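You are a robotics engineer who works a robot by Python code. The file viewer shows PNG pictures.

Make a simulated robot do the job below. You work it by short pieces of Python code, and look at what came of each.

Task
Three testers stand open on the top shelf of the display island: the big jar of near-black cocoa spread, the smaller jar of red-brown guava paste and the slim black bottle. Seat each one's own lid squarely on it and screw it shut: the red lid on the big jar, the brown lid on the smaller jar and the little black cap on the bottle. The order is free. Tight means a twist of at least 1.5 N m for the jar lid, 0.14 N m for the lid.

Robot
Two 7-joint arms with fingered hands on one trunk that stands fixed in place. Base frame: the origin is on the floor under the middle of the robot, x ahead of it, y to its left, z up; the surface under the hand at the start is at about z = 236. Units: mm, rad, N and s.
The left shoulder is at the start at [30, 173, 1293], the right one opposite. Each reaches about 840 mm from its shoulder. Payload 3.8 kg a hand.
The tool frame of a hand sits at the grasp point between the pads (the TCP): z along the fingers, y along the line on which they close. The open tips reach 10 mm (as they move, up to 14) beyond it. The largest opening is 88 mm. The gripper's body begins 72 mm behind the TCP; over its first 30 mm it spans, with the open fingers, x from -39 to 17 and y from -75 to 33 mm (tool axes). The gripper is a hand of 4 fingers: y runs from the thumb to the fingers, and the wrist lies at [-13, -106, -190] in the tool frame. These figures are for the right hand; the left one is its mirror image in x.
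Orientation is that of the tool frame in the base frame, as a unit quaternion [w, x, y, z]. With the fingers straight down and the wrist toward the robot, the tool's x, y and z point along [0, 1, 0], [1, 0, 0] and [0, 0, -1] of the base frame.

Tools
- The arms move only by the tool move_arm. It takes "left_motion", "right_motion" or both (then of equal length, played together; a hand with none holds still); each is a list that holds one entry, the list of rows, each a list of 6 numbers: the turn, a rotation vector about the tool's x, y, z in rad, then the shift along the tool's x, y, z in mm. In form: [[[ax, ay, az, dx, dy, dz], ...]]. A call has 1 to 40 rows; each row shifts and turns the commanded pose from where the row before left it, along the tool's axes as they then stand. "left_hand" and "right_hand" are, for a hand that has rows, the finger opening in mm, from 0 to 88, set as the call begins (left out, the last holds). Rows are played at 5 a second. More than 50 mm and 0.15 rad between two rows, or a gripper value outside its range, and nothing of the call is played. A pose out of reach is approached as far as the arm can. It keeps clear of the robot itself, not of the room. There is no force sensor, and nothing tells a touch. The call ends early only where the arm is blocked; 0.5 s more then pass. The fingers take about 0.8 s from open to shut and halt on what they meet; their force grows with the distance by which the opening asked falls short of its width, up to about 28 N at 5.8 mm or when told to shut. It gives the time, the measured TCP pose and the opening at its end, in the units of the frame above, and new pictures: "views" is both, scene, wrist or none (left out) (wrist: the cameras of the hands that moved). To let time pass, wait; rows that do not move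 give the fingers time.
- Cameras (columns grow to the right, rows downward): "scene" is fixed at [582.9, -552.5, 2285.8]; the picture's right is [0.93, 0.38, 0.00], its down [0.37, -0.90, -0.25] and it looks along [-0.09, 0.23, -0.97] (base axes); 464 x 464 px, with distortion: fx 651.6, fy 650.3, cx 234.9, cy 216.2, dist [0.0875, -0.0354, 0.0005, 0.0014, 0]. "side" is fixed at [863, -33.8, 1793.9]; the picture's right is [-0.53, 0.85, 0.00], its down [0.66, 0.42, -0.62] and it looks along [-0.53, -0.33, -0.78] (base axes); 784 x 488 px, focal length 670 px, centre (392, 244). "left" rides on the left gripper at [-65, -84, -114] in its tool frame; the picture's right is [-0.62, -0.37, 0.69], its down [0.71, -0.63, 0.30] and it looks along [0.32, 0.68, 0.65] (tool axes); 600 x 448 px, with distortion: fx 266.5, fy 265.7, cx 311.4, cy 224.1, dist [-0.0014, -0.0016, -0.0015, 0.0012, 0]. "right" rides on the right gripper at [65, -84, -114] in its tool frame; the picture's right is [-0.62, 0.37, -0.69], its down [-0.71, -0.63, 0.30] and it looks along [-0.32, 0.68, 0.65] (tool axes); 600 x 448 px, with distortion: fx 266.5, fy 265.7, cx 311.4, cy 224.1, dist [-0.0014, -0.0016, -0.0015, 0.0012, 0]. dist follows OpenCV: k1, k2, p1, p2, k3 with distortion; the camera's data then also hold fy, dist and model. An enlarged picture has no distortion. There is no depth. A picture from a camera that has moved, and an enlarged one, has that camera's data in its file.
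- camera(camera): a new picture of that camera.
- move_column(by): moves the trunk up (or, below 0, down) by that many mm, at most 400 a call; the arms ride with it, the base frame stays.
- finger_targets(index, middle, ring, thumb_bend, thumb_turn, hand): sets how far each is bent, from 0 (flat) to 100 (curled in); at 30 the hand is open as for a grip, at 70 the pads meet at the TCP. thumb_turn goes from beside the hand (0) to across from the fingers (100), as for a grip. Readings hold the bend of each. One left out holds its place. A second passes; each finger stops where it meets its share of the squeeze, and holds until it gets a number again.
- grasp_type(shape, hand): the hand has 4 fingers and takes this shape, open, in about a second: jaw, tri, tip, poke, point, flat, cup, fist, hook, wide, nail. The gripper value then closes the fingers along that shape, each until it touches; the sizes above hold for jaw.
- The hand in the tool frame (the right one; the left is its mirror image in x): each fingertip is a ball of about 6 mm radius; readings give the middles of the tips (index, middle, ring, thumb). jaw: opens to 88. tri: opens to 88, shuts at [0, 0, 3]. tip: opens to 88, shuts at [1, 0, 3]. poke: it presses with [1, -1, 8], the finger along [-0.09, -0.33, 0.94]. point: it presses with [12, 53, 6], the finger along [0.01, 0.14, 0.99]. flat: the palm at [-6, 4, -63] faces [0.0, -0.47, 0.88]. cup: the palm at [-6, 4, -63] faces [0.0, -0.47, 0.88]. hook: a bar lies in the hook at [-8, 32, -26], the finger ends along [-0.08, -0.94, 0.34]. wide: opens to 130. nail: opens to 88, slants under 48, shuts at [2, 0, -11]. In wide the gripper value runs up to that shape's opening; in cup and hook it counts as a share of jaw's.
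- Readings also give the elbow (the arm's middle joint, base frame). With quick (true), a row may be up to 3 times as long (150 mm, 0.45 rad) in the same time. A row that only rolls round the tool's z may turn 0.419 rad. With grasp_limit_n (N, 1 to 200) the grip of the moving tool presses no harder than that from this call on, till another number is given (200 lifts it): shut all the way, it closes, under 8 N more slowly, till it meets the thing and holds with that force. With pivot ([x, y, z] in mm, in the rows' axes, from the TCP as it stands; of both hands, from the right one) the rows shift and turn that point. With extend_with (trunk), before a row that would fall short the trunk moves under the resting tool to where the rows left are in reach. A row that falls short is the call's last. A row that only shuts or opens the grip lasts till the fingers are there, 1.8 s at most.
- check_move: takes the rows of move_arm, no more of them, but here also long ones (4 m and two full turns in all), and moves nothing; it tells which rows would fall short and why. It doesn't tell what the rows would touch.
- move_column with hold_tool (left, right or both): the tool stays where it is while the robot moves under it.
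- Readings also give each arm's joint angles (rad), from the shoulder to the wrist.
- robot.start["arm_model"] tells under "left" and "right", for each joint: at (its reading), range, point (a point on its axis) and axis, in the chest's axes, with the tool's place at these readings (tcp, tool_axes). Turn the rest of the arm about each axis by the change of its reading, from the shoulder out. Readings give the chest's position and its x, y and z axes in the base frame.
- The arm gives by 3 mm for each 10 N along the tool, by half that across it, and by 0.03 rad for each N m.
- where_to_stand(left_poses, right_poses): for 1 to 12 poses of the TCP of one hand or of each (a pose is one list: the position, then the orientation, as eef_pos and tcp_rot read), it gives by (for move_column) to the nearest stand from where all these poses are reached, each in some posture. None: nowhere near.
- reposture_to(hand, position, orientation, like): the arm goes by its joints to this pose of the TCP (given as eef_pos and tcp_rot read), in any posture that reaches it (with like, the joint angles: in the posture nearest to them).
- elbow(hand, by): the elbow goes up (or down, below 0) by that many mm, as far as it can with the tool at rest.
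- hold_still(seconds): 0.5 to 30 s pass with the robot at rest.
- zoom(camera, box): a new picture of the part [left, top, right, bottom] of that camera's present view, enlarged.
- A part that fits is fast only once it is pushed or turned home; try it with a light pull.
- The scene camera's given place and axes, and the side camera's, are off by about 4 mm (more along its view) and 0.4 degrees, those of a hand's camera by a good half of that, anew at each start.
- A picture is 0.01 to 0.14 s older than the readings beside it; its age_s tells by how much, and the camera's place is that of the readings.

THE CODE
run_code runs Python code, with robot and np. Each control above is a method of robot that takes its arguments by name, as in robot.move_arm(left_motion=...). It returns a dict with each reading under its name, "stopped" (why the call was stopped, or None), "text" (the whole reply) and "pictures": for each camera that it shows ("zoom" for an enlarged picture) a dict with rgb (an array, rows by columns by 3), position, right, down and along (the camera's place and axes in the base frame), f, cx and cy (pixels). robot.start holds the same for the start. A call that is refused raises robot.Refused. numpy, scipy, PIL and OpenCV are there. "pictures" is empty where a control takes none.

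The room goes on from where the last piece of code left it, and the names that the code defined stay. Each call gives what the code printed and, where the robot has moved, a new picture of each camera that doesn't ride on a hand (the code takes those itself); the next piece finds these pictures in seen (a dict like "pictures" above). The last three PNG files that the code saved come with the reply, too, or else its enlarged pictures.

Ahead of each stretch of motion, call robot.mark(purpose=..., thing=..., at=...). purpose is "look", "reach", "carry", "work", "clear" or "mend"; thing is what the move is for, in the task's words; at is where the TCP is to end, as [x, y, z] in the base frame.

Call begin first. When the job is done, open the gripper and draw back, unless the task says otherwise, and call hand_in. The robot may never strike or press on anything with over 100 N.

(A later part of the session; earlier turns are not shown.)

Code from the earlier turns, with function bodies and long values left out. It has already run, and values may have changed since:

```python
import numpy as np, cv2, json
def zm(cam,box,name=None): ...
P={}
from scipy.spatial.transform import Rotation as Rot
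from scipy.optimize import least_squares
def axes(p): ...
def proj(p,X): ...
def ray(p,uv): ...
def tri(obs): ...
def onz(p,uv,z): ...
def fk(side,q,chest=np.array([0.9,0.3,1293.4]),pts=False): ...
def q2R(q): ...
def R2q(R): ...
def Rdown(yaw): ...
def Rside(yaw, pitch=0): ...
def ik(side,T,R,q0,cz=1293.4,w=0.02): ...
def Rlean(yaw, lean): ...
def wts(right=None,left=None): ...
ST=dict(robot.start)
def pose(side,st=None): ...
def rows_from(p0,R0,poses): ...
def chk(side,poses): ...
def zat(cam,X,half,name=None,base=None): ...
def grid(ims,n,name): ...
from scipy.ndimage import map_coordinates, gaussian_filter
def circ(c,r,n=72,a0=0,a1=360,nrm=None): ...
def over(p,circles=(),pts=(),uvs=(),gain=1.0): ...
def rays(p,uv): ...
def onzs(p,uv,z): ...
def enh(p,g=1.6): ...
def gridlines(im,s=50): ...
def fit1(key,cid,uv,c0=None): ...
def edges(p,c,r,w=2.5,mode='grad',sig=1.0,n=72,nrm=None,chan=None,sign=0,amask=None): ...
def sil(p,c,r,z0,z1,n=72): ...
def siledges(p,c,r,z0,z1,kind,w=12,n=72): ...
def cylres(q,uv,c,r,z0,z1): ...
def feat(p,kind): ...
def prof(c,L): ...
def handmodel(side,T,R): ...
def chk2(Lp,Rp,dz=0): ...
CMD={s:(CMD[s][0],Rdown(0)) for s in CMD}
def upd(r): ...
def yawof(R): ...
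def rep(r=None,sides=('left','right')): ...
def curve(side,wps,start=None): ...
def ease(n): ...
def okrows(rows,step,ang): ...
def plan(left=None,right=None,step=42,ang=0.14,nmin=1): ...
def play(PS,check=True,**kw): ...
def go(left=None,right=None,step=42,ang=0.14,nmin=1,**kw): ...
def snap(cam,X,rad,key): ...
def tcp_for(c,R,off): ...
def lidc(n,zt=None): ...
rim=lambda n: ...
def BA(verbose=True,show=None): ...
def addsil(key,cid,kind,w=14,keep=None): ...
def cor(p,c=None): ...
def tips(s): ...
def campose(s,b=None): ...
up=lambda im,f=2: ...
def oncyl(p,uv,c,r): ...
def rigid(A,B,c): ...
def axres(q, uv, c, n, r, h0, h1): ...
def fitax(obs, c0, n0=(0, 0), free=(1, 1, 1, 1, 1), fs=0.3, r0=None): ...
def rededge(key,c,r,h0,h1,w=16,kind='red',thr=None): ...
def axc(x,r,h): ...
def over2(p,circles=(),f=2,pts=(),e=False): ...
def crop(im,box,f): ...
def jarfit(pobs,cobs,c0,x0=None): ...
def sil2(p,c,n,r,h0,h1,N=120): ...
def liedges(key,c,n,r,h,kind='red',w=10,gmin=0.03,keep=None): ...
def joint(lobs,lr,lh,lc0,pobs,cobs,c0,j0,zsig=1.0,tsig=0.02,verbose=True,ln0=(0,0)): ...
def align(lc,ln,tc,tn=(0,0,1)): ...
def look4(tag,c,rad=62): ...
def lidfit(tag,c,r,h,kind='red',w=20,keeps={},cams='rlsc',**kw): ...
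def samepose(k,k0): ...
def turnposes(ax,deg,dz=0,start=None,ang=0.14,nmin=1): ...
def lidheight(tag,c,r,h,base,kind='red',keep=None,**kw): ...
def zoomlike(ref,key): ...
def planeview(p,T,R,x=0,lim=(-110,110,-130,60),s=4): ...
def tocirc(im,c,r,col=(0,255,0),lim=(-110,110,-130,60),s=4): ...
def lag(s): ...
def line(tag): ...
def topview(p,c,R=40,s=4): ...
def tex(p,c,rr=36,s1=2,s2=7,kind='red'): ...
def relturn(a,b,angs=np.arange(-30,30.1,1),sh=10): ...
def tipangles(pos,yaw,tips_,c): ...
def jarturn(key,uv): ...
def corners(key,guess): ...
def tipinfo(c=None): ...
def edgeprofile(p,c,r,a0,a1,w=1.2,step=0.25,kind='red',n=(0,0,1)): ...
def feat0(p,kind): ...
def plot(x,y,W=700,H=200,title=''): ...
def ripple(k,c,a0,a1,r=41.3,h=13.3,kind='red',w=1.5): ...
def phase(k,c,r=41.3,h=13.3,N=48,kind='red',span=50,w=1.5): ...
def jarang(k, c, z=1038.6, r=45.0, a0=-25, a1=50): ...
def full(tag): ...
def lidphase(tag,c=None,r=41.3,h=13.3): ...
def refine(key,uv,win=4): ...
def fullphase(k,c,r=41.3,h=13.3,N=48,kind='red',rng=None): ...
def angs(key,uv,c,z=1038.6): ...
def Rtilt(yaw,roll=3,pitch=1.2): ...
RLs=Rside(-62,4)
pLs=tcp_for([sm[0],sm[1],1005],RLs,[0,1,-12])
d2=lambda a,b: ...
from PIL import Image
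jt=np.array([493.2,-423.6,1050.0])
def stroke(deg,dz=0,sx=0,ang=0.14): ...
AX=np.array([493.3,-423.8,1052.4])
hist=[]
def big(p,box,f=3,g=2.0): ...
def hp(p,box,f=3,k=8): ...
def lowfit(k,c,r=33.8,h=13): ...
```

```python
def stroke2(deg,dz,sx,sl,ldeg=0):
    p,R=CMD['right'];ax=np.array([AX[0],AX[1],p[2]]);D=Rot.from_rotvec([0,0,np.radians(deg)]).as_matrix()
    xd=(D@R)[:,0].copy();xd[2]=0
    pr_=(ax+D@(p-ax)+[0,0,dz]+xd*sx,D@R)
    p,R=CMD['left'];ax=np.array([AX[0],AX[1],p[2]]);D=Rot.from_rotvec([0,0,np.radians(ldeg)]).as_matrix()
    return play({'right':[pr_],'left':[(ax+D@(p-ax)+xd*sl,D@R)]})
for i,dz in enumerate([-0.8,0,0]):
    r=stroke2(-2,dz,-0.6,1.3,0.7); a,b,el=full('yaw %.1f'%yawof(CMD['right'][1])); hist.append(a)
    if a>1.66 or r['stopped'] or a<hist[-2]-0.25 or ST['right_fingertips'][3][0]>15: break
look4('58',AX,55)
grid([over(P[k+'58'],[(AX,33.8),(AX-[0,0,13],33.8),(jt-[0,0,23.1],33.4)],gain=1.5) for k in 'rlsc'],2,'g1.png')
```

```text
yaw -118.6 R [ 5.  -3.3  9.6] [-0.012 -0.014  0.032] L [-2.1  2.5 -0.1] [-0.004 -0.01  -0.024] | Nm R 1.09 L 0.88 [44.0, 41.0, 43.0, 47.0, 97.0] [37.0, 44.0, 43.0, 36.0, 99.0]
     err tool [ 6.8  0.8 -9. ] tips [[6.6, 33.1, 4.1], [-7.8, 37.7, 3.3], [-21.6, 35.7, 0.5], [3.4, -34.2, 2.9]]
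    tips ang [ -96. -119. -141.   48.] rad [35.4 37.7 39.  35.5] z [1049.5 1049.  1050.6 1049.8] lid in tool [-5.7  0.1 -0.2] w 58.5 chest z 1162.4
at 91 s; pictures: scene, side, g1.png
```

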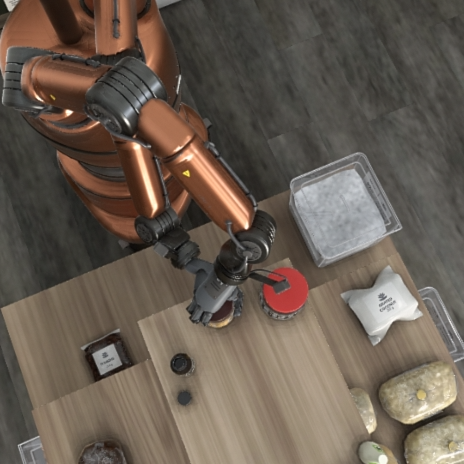

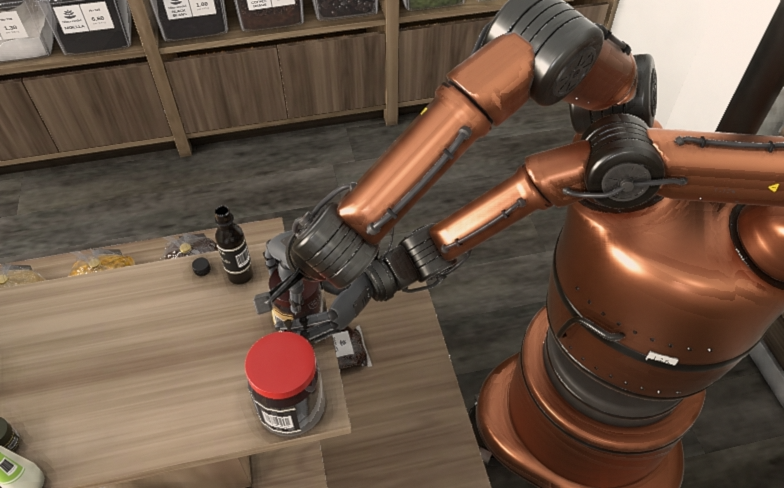

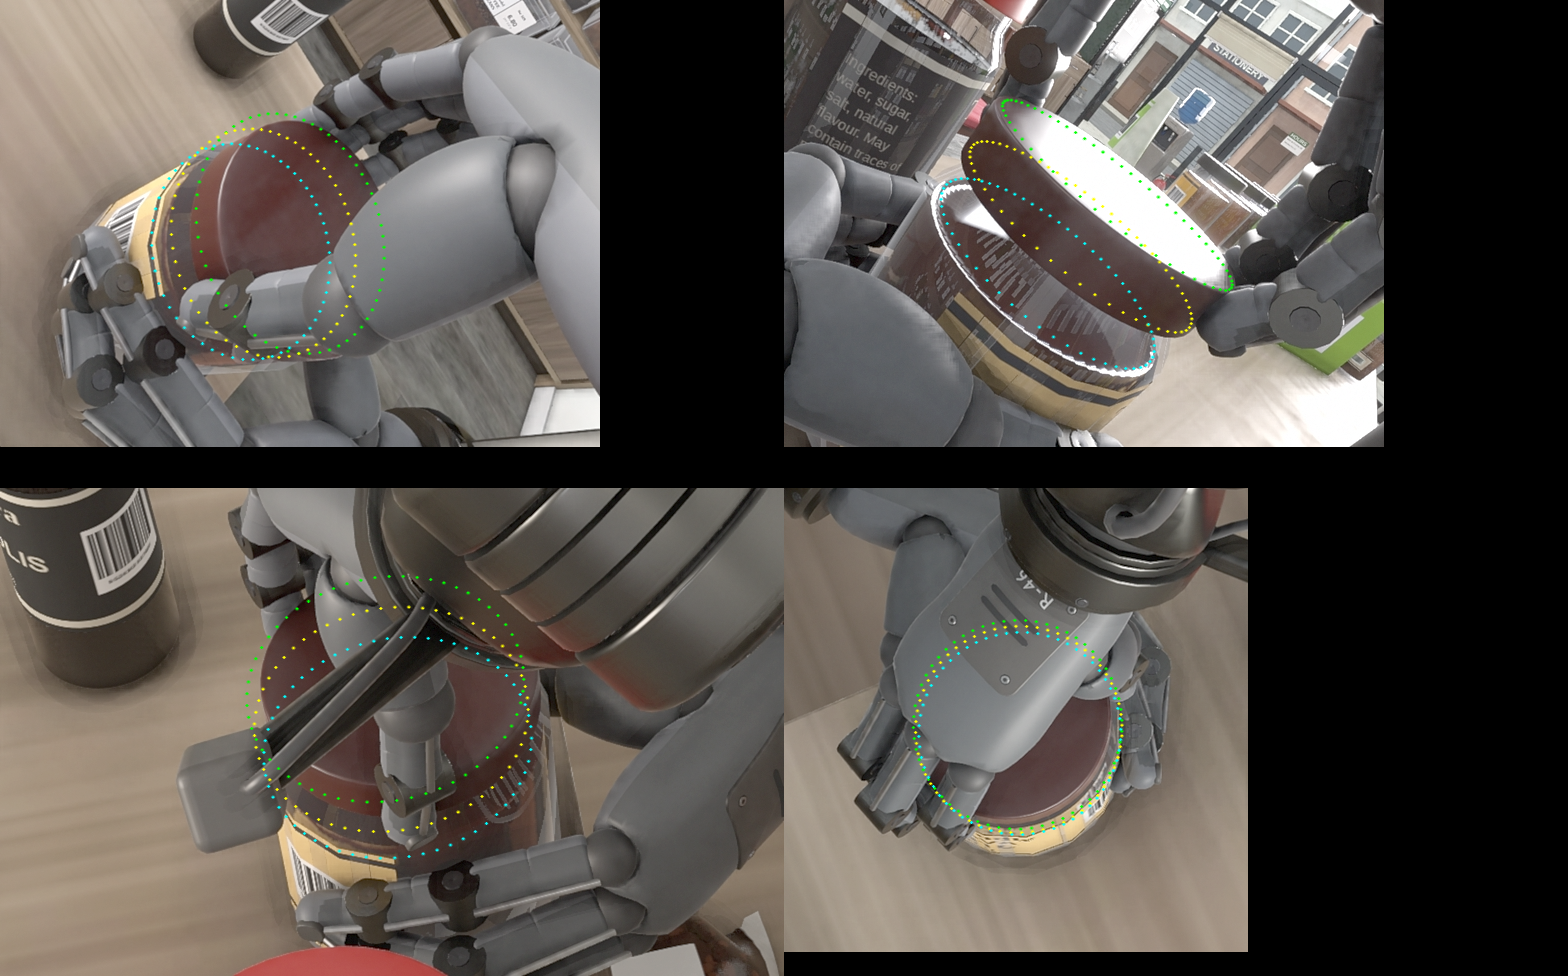

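```python
def shift(dx=0,dy=0,dz=0,deg=0,n=1,left=None,**kw):
    p,R=CMD['right'];ax=np.array([AX[0],AX[1],p[2]]);out=[]
    for t in np.arange(1,n+1)/n:
        D=Rot.from_rotvec([0,0,np.radians(deg)*t]).as_matrix();Rn=D@R
        xd=Rn[:,0]*[1,1,0];yd=Rn[:,1]*[1,1,0]
        out.append((ax+D@(p-ax)+t*(xd*dx+yd*dy+np.array([0,0,dz])),Rn))
    PS={'right':out}
    if left is not None: PS['left']=[(CMD['left'][0]+np.array(left)*t,CMD['left'][1]) for t in np.arange(1,n+1)/n]
    return play(PS,**kw)
def lidtool(k):
    T,R=campose('right',P[k]); ob=liedges(k,AX+[-1,1,0],[0,0,1],33.8,13,'dark',w=22,gmin=2,keep=lambda u,v:(v<135 and 235<u<315) or (150<v<185 and u>350))
    return ob
r=shift(dx=4,dy=4,dz=2.5,deg=-1,n=2); full('lean on thumb')
look4('59',AX,55)
grid([over(P[k+'59'],[(AX,33.8),(AX-[0,0,13],33.8),(jt-[0,0,23.1],33.4)],gain=1.5) for k in 'rlsc'],2,'g1.png')
```

```text
lean on thumb R [5.  0.1 7. ] [-0.008 -0.009  0.027] L [-2.   2.  -0.4] [-0.001 -0.005 -0.02 ] | Nm R 0.92 L 0.74 [44.0, 41.0, 43.0, 47.0, 98.0] [37.0, 44.0, 43.0, 36.0, 99.0]
     err tool [ 4.9 -2.4 -6.6] tips [[6.9, 33.5, 4.5], [-7.8, 37.7, 3.3], [-24.0, 37.2, 0.1], [3.7, -34.3, 3.4]]
    tips ang [ -94. -117. -141.   42.] rad [37.6 38.6 41.3 35.5] z [1048.9 1048.9 1050.8 1049.3] lid in tool [-7.9 -0.9 -0.5] w 60.5 chest z 1162.3
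at 92 s; pictures: scene, side, g1.png
```

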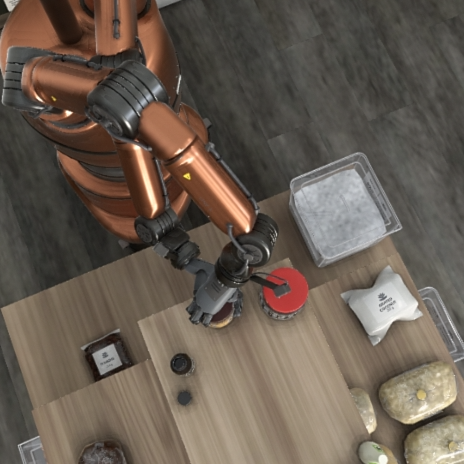

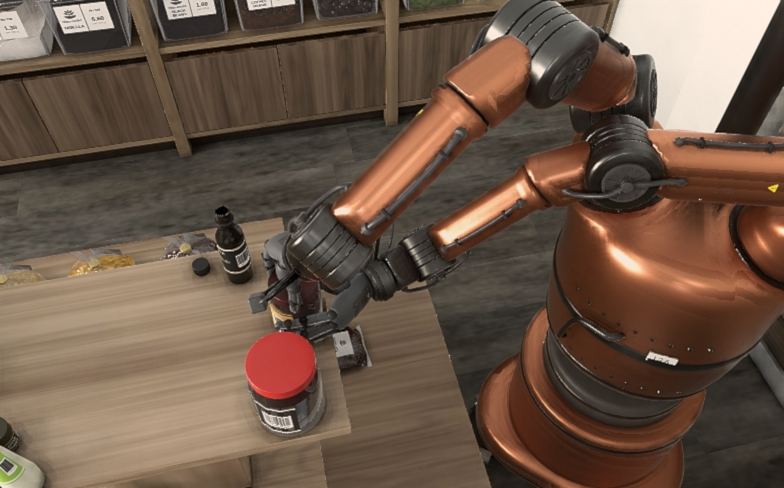

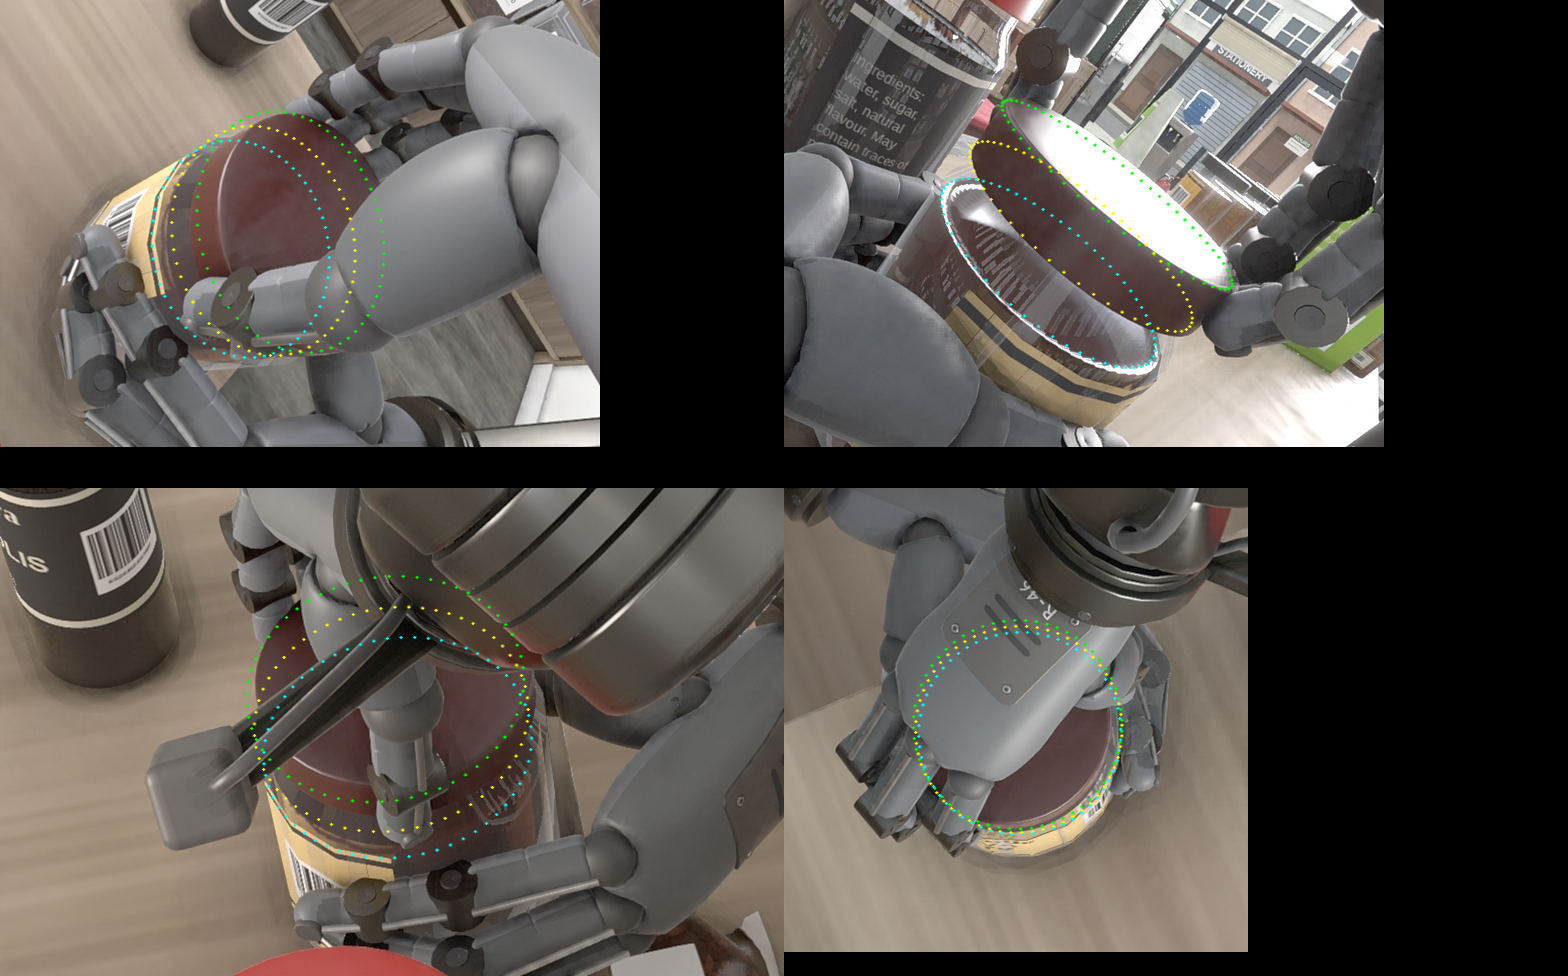

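```python
hist.append(0.92)
for i in range(5):
    r=shift(dx=0.4,deg=-2.2); a,b,el=full('yaw %.1f'%yawof(CMD['right'][1])); hist.append(a)
    if a>1.66 or r['stopped'] or a<hist[-2]-0.25 or ST['right_fingertips'][3][0]>8: break
look4('60',AX,55)
grid([over(P[k+'60'],[(AX,33.8),(AX-[0,0,13],33.8),(jt-[0,0,23.1],33.4)],gain=1.5) for k in 'rlsc'],2,'g1.png')
```

```text
yaw -121.8 R [4.3 0.1 6. ] [-0.008 -0.007  0.026] L [-2.2  1.7 -0.4] [-0.001 -0.005 -0.024] | Nm R 0.88 L 0.87 [45.0, 41.0, 42.0, 46.0, 99.0] [37.0, 44.0, 43.0, 36.0, 99.0]
     err tool [ 4.2 -2.2 -5.7] tips [[6.9, 33.5, 4.5], [-7.8, 37.7, 3.3], [-24.0, 37.2, 0.1], [1.0, -34.2, 3.4]]
    tips ang [ -97. -120. -143.   45.] rad [37.7 38.8 41.6 34.3] z [1047.9 1048.  1049.8 1048. ] lid in tool [-7.6 -1.1 -1.4] w 60.8 chest z 1163.9
yaw -124.0 R [ 4.5 -0.   6.1] [-0.008 -0.012  0.033] L [-2.1  0.8  0.5] [ 0.003 -0.007 -0.029] | Nm R 1.13 L 1.05 [45.0, 41.0, 42.0, 46.0, 99.0] [40.0, 44.0, 43.0, 36.0, 99.0]
     err tool [ 4.3 -2.3 -5.8] tips [[6.9, 33.5, 4.5], [-7.8, 38.3, 3.0], [-22.1, 37.2, 0.6], [1.0, -34.2, 3.4]]
    tips ang [ -98. -121. -142.   42.] rad [37.8 39.3 40.6 34.5] z [1048.  1048.2 1049.4 1048.2] lid in tool [-8.1 -1.  -1.4] w 61.9 chest z 1163.9
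yaw -126.2 R [ 5.9 -0.6  5.6] [-0.006 -0.006  0.036] L [-2.4  0.4  0.6] [ 0.002 -0.005 -0.031] | Nm R 1.23 L 1.11 [45.0, 41.0, 42.0, 46.0, 99.0] [40.0, 45.0, 43.0, 36.0, 99.0]
     err tool [ 5.6 -2.7 -5.2] tips [[7.7, 33.2, 3.4], [-7.8, 38.3, 3.0], [-23.2, 36.7, 0.2], [2.0, -34.5, 3.0]]
    tips ang [ -96. -121. -144.   36.] rad [38.3 39.  39.6 36. ] z [1048.6 1047.8 1049.4 1048.2] lid in tool [-9.8 -0.6 -2. ] w 60.5 chest z 1164.4
yaw -128.4 R [ 4.2 -3.3  5.8] [-0.007 -0.013  0.033] L [-2.6  1.2  1. ] [ 0.003 -0.01  -0.024] | Nm R 1.12 L 0.88 [49.0, 43.0, 43.0, 53.0, 93.0] [40.0, 45.0, 43.0, 36.0, 99.0]
     err tool [ 5.8  0.2 -5.3] tips [[6.4, 29.4, 3.6], [-8.1, 35.3, 3.4], [-24.4, 36.4, -0.1], [11.1, -28.1, 2.8]]
    tips ang [ -99. -123. -146.   12.] rad [37.2 39.  42.3 32.8] z [1048.4 1047.4 1049.5 1049.5] lid in tool [-10.4  -3.6  -1.9] w 42.8 chest z 1161.6
at 94 s; pictures: scene, side, g1.png
```

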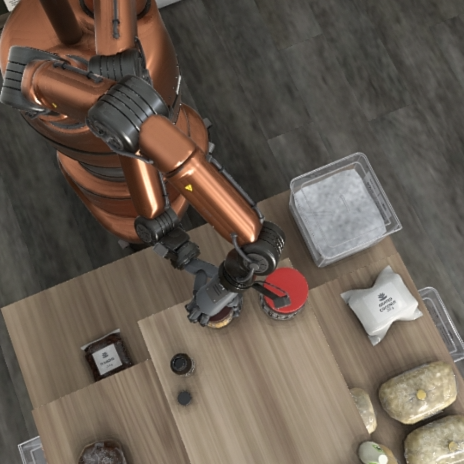

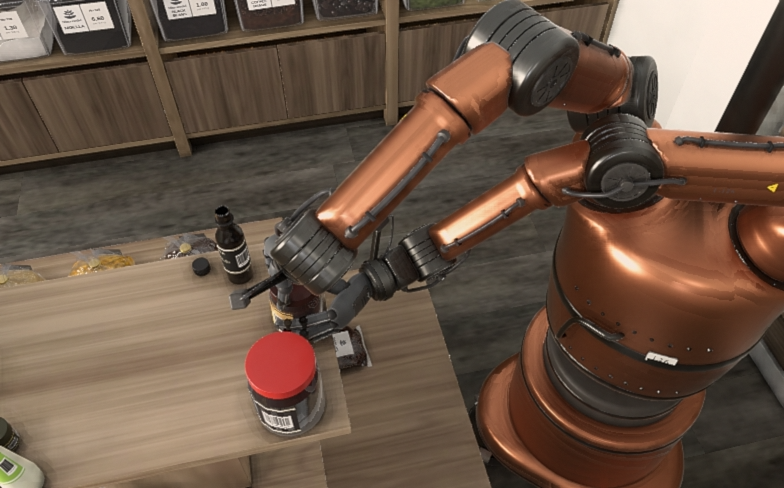

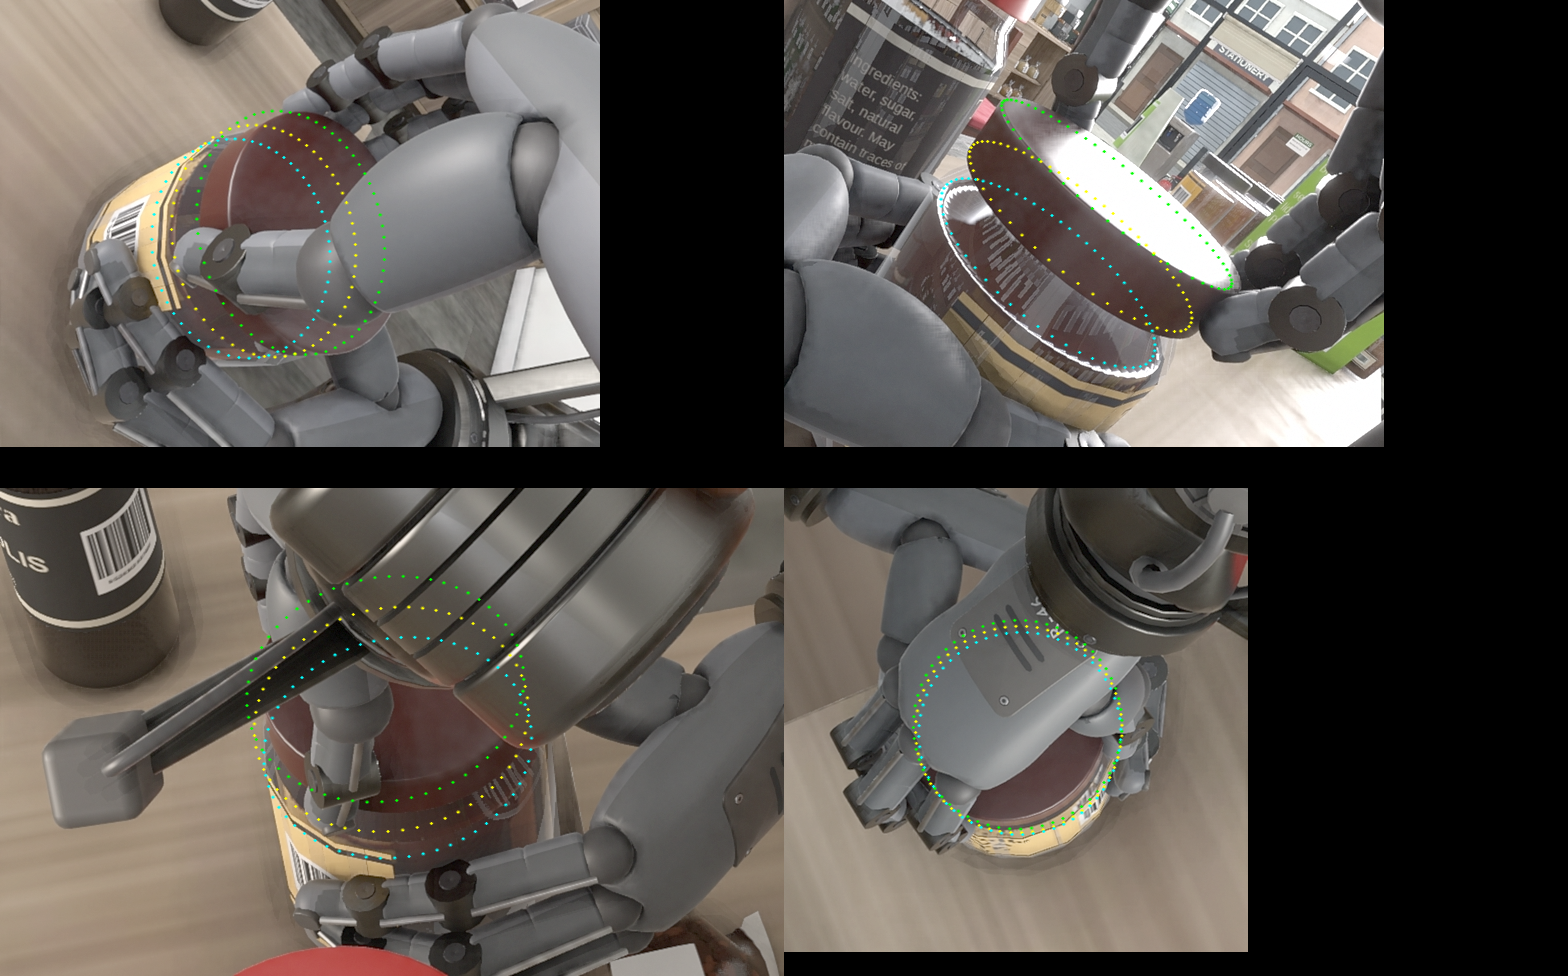

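```python
def toolview(k,z=-2.5,lim=55,s=5,g=1.7):
    p=P[k];T,R=campose('right',p);xs=np.arange(lim-10,-lim-10,-1/s);ys=np.arange(lim,-lim,-1/s);X,Y=np.meshgrid(xs,ys)
    Rl=Rdown(yawof(R)); W=T+np.stack([X.ravel(),Y.ravel(),np.full(X.size,z)],1)@Rl.T
    uv=(proj(cor(p),W)-0.5).astype(np.float32); im=cv2.remap(p['rgb'],uv[:,0].reshape(X.shape),uv[:,1].reshape(X.shape),cv2.INTER_CUBIC)
    im=np.clip((im/255.)**(1/g)*255,0,255).astype(np.uint8)
    for x in range(-60,41,10):
        for y in range(-50,51,10): cv2.drawMarker(im,(int((lim-10-x)*s),int((lim-y)*s)),(0,255,255) if x and y else (255,255,0),cv2.MARKER_CROSS,5,1)
    cv2.putText(im,k,(5,20),0,0.7,(0,255,0),2); return im
grid([toolview('r%d'%i) for i in (52,54,55,56,57,58,59,60)],3,'g1.png')
```

```text
at 94 s; pictures: g1.png
```

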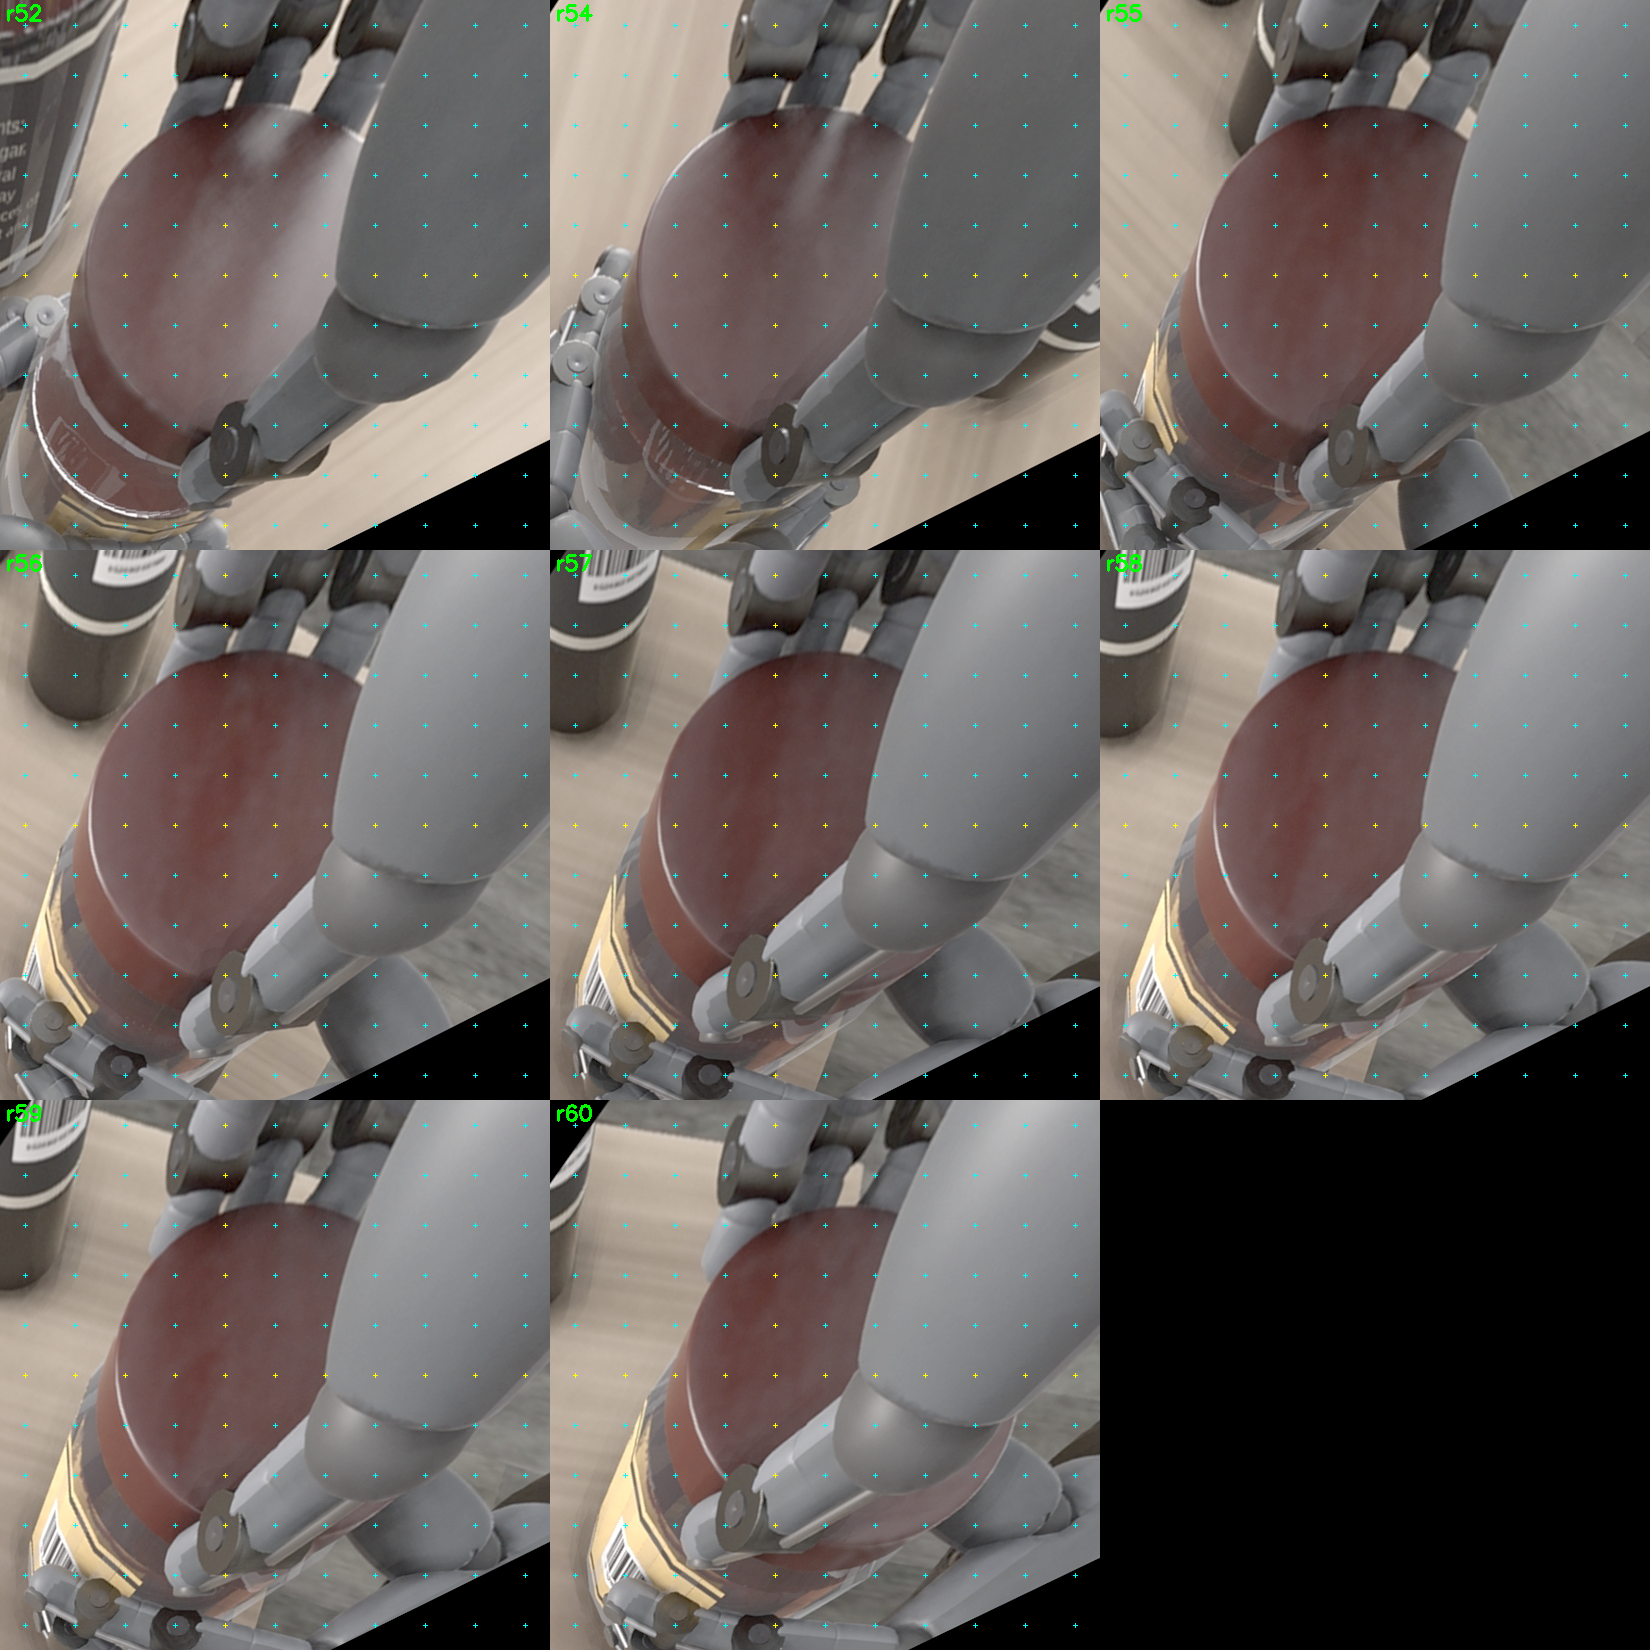

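```python
AX=np.array([493.0,-423.8,1052.4])
Rg=Rtilt(-60,4,1.2); pg=tcp_for(AX,Rg,[-5.5,0,0]); pg[2]=1048.0
p0,R0=CMD['right']; print(p0,pg,R0.T@(AX-p0))
rows=[(p0+[0,0,2],R0)]
PS=plan(right=[(pg,Rg)],ang=0.145); rows+=[(p+[0,0,2*(1-i/(len(PS['right'])-1))],R) for i,(p,R) in enumerate(PS['right'])]
for p,R in rows: print((R.T@(AX-p)).round(1),round(yawof(R)))
Lr=[(pLs,RLs)]*len(rows)
robot.mark(purpose='mend',thing='brown lid: grip anew after the thumb slid',at=[float(v) for v in pg])
r=play({'right':rows,'left':Lr},right_hand=84); full('open')
look4('61',AX,55)
grid([over(P[k+'61'],[(AX,33.8),(AX-[0,0,13],33.8),(jt-[0,0,23.1],33.4)],gain=1.5) for k in 'rlsc'],2,'g1.png')
```

```text
[ 495.4237998  -429.59090341 1045.59118069] [ 497.75153695 -421.05669886 1048.        ] [-5.00188592 -3.00807411 -7.19041136]
[-5.1 -3.  -5.2] -128
[-4.9 -2.9 -5.1] -126
[-4.4 -2.8 -5.1] -121
[-3.9 -2.4 -5. ] -113
[-3.5 -1.9 -4.9] -106
[-3.4 -1.4 -4.8] -98
[-3.4 -1.  -4.7] -90
[-3.6 -0.5 -4.7] -83
[-4.  -0.2 -4.6] -75
[-4.5  0.  -4.6] -68
[-4.9  0.1 -4.6] -63
[-5.2  0.1 -4.8] -60
open R [1.9 0.3 2.3] [0.002 0.001 0.004] L [ 0.1 -0.3  1. ] [ 0.003 -0.002 -0.004] | Nm R 0.15 L 0.19 [33.0, 32.0, 31.0, 36.0, 97.0] [39.0, 44.0, 44.0, 36.0, 98.0]
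     err tool [ 2.   0.8 -2.2] tips [[5.0, 47.5, 2.1], [-9.1, 46.4, 2.8], [-22.7, 49.6, -0.9], [0.4, -48.3, 2.0]]
    tips ang [-45. -62. -77. 111.] rad [49.9 47.2 52.7 48.1] z [1049.4 1047.7 1050.5 1047.4] lid in tool [-7.1 -0.7 -2.6] w 78.7 chest z 1161.6
at 97 s; pictures: scene, side, g1.png
```

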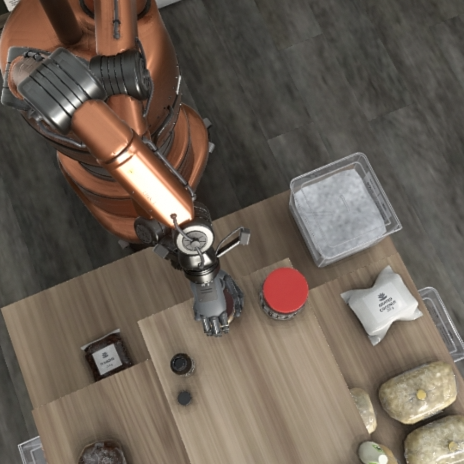

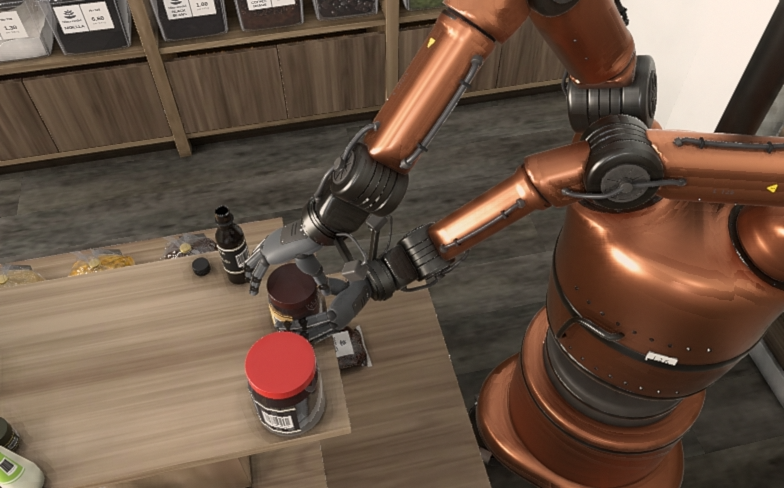

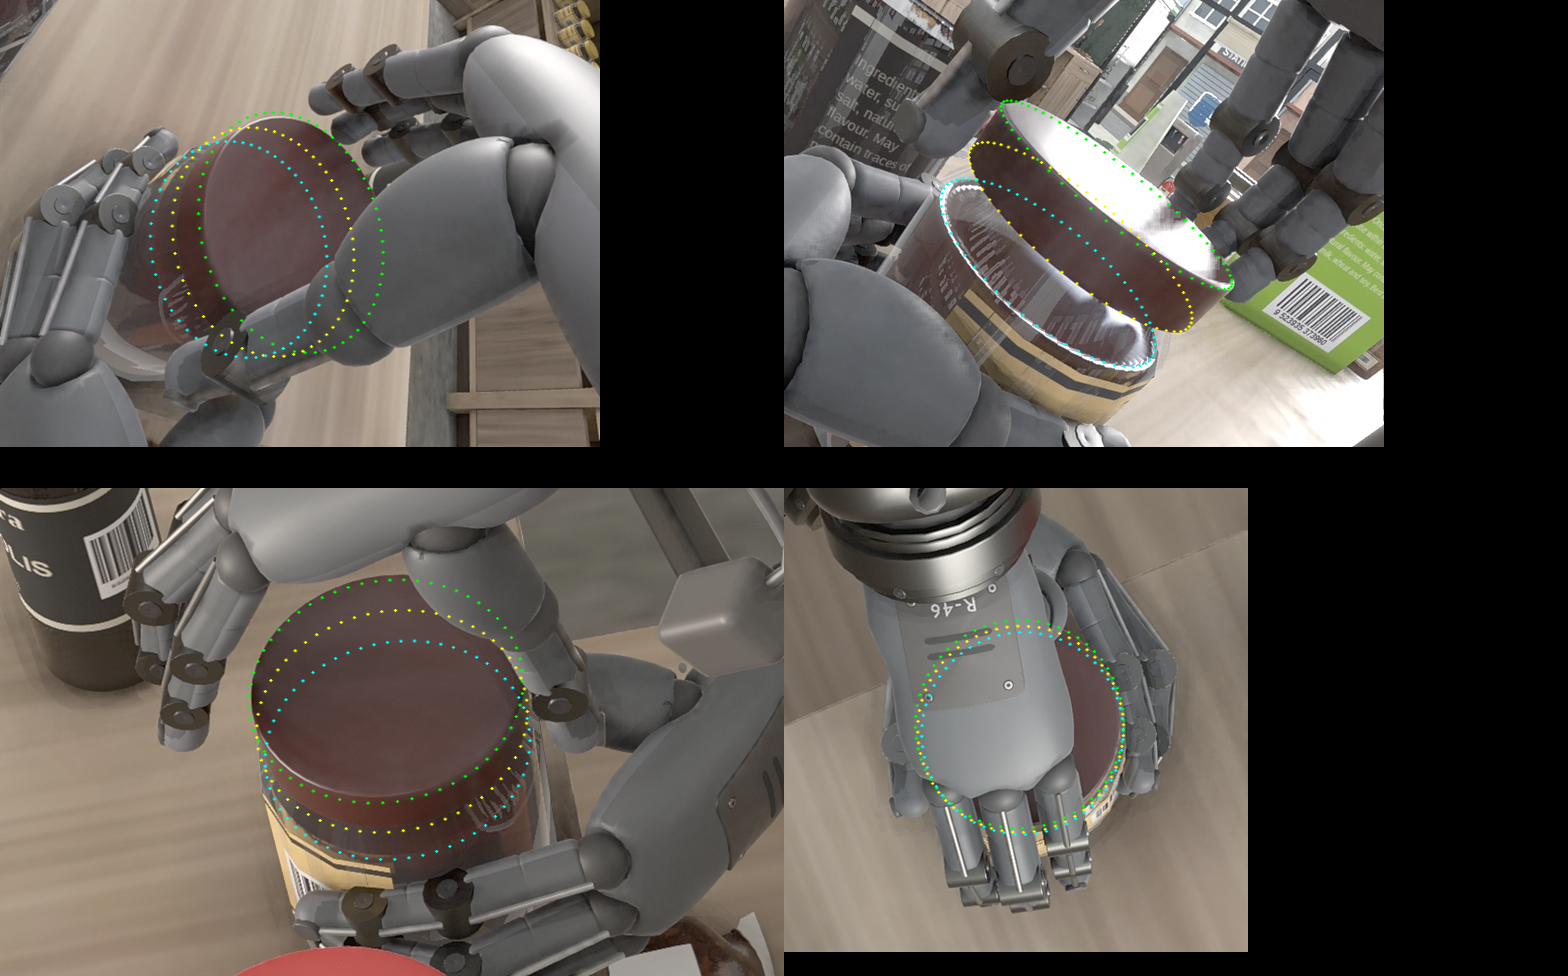

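```python
def lid_in_tool(k,c=None,r=33.8,h=13):
    c=AX if c is None else c
    p=P[k];T,R=campose('right',p);y=yawof(R);cc=np.array(c,float)
    for w in (6,2.5):
        A1,e1=edgeprofile(p,cc,r,y+25,y+62,w=w,kind='dark',step=1)   # top edge, far side near the index
        A2,e2=edgeprofile(p,cc-[0,0,h],r,y+85,y+120,w=w,kind='dark',step=1)
        break
    return T,R
x=lidfit('61',AX,33.8,13,'dark',w=14,gmin=2,cams='s',keeps={'s':lambda u,v:v<230 and u<405})
k='s61';ob=liedges(k,AX,[0,0,1],33.8,13,'dark',w=12,gmin=2,keep=lambda u,v:v<235 and u<400)
x,d=fitax([(k,ob,33.8,-13,0)],AX,free=(1,1,0,0,0));print(x,d)
k='l61';ob2=liedges(k,AX,[0,0,1],33.8,13,'dark',w=8,gmin=2,keep=lambda u,v:(u<215 and v<200) or (u>370 and v>290))
x,d=fitax([('s61',ob,33.8,-13,0),(k,ob2,33.8,-13,0)],AX,free=(1,1,1,0,0));print(x,d)
grid([toolview('r61'),toolview('r56')],2,'g1.png'); print(CMD['right'][1].T@(x[:3]-CMD['right'][0]))
```

```text
lid top [ 492.61 -423.05 1054.76] tilt% [-0.26 -0.33] [('s61', 0.03, 0.0)]
[ 491.5  -424.35 1052.4     0.      0.      0.  ] [('s61', 0.04, -0.0)]
[ 492.   -423.72 1053.11    0.      0.      0.  ] [('s61', 0.17, 0.17), ('l61', 0.27, 0.1)]
[-5.94079486 -0.45318017 -5.54860653]
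at 97 s; pictures: g1.png
```

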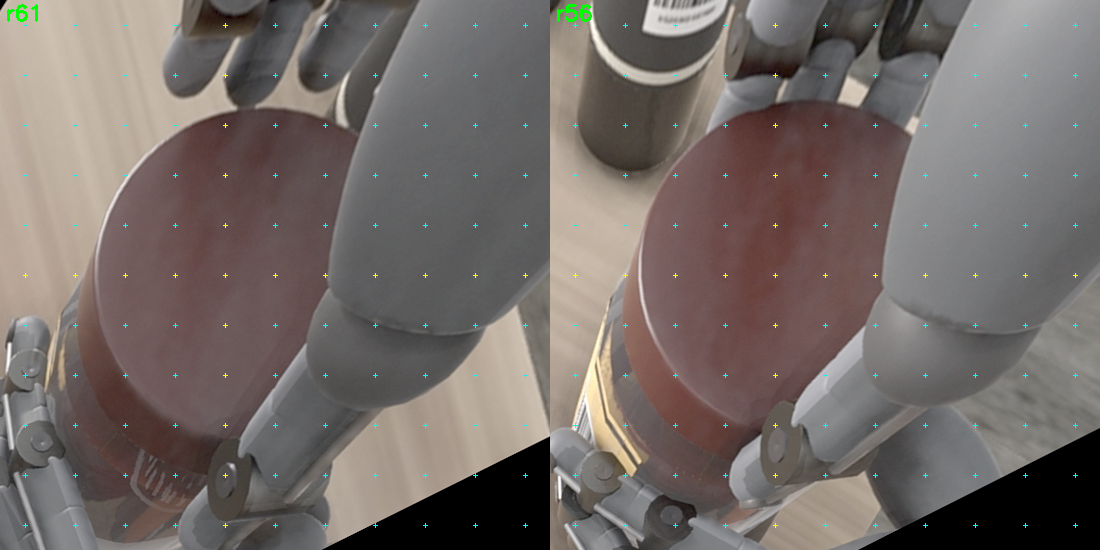

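```python
AX=np.array([492.0,-423.8,1052.7])
p,R=CMD['right']; pn=p+R[:,0]*[1,1,0]*(-2.6)+R[:,1]*[1,1,0]*(-1.5)
robot.mark(purpose='work',thing='brown lid: tighten it',at=[float(v) for v in pn])
r=play({'right':[(pn,R),(pn,R),(pn,R),(pn,R)]},right_hand=0); full('closed')
look4('62',AX,55)
grid([toolview('r62'),over(P['l62'],gain=1.5)],2,'g1.png')
```

```text
closed R [1.7 1.6 1.2] [ 0.002  0.001 -0.001] L [ 0.2 -0.3  1. ] [ 0.005 -0.002 -0.002] | Nm R 0.01 L 0.13 [42.0, 40.0, 44.0, 44.0, 98.0] [39.0, 44.0, 44.0, 36.0, 98.0]
     err tool [ 2.4 -0.5 -1. ] tips [[5.0, 36.1, 4.3], [-9.2, 38.6, 3.5], [-22.8, 35.3, 0.1], [1.1, -35.9, 2.9]]
    tips ang [-42. -65. -86. 109.] rad [36.5 37.3 37.7 38. ] z [1045.9 1045.8 1048.2 1045.7] lid in tool [-5.8  1.6 -3.9] w 63.1 chest z 1161.6
at 98 s; pictures: scene, side, g1.png
```

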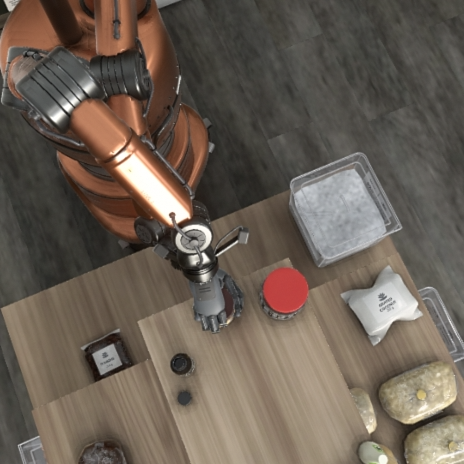

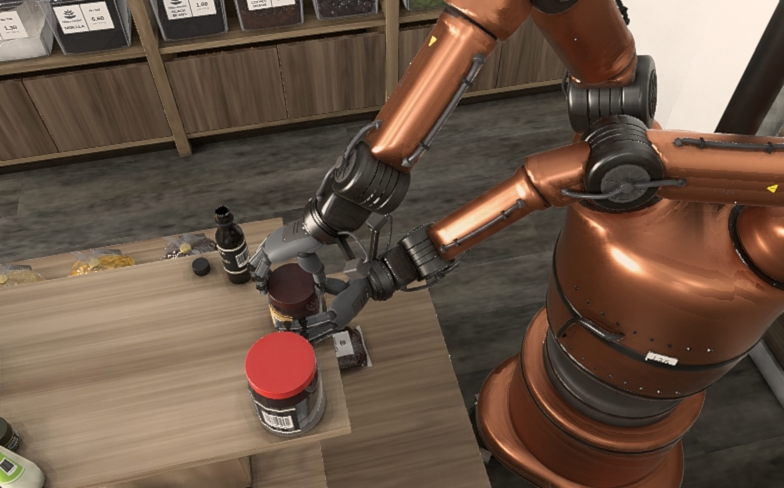

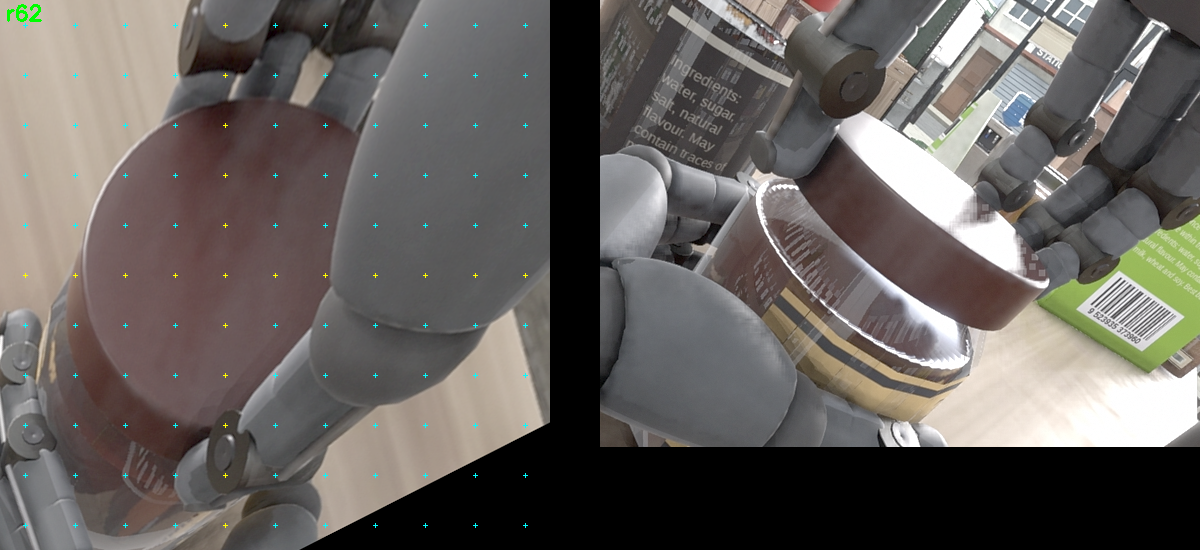

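```python
def tk(tag):
    snap('right',AX,63,'r'+tag); im=toolview('r'+tag); g=im.astype(float).mean(2); g0=TV0
    def mt(box,sr=45):
        l,t,r_,b=box; tpl=cv2.Sobel(gaussian_filter(g0,1.5),cv2.CV_64F,1,0)**2+cv2.Sobel(gaussian_filter(g0,1.5),cv2.CV_64F,0,1)**2; gg=cv2.Sobel(gaussian_filter(g,1.5),cv2.CV_64F,1,0)**2+cv2.Sobel(gaussian_filter(g,1.5),cv2.CV_64F,0,1)**2
        m=cv2.matchTemplate(np.sqrt(gg[t-sr:b+sr,l-sr:r_+sr]).astype(np.float32),np.sqrt(tpl[t:b,l:r_]).astype(np.float32),cv2.TM_CCOEFF_NORMED);_,v,_,(u,w)=cv2.minMaxLoc(m);return -(u-sr)/5,-(w-sr)/5,round(v,2)
    a=mt((78,135,160,300)); b=mt((200,410,260,495))
    print('      cam: lid moved',a,'thumb moved',b); return a,b
TV0=toolview('r62').astype(float).mean(2)
hist=[0]
for i,(deg,dx,dy,dz) in enumerate([(-5,-3.2,-1.8,-3.2),(-3.5,-2.1,-0.5,-1.5)]):
    r=shift(dx=dx,dy=dy,dz=dz,deg=deg,n=2,left=[0.7,0.3,0]); a,b,el=full('yaw %.1f'%yawof(CMD['right'][1])); hist.append(a); tk('63%d'%i)
    if a>1.66 or r['stopped'] or ST['right_fingertips'][3][0]>5: break
look4('63',AX,55)
grid([toolview('r63')]+[over(P[k+'63'],[(AX,33.8),(AX-[0,0,13],33.8)],gain=1.5) for k in 'lsc'],2,'g1.png')
```

```text
yaw -65.1 R [3.9 1.7 4.3] [ 0.001 -0.003  0.015] L [-0.9 -1.1  0.9] [ 0.005 -0.003 -0.01 ] | Nm R 0.52 L 0.40 [42.0, 40.0, 43.0, 49.0, 100.0] [39.0, 44.0, 44.0, 36.0, 98.0]
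     err tool [ 4.5  0.2 -4. ] tips [[5.6, 37.0, 4.3], [-8.8, 39.0, 2.6], [-22.8, 35.3, 0.1], [-1.2, -35.1, 2.7]]
    tips ang [-47. -70. -93. 110.] rad [36.  36.6 37.2 37.9] z [1046.  1046.7 1048.1 1045.6] lid in tool [-4.6  2.7 -3.9] w 58.3 chest z 1161.7
      cam: lid moved (-0.4, 1.6, 0.93) thumb moved (-1.2, 1.8, 0.83)
yaw -68.6 R [4.7 2.3 6.6] [ 0.002 -0.005  0.02 ] L [-2.4  0.3 -1.1] [ 0.003 -0.002 -0.014] | Nm R 0.71 L 0.53 [41.0, 39.0, 44.0, 50.0, 100.0] [39.0, 44.0, 44.0, 36.0, 98.0]
     err tool [ 5.7 -0.2 -6.2] tips [[7.2, 37.1, 4.8], [-8.7, 40.4, 3.1], [-22.8, 35.3, 0.1], [-1.9, -34.9, 2.4]]
    tips ang [-49. -75. -98. 109.] rad [35.4 37.1 36.9 38.5] z [1046.4 1047.  1048.8 1046.6] lid in tool [-3.6  3.7 -3. ] w 54.2 chest z 1161.7
      cam: lid moved (-0.6, 2.6, 0.91) thumb moved (-2.2, 2.0, 0.82)
at 100 s; pictures: scene, side, g1.png
```

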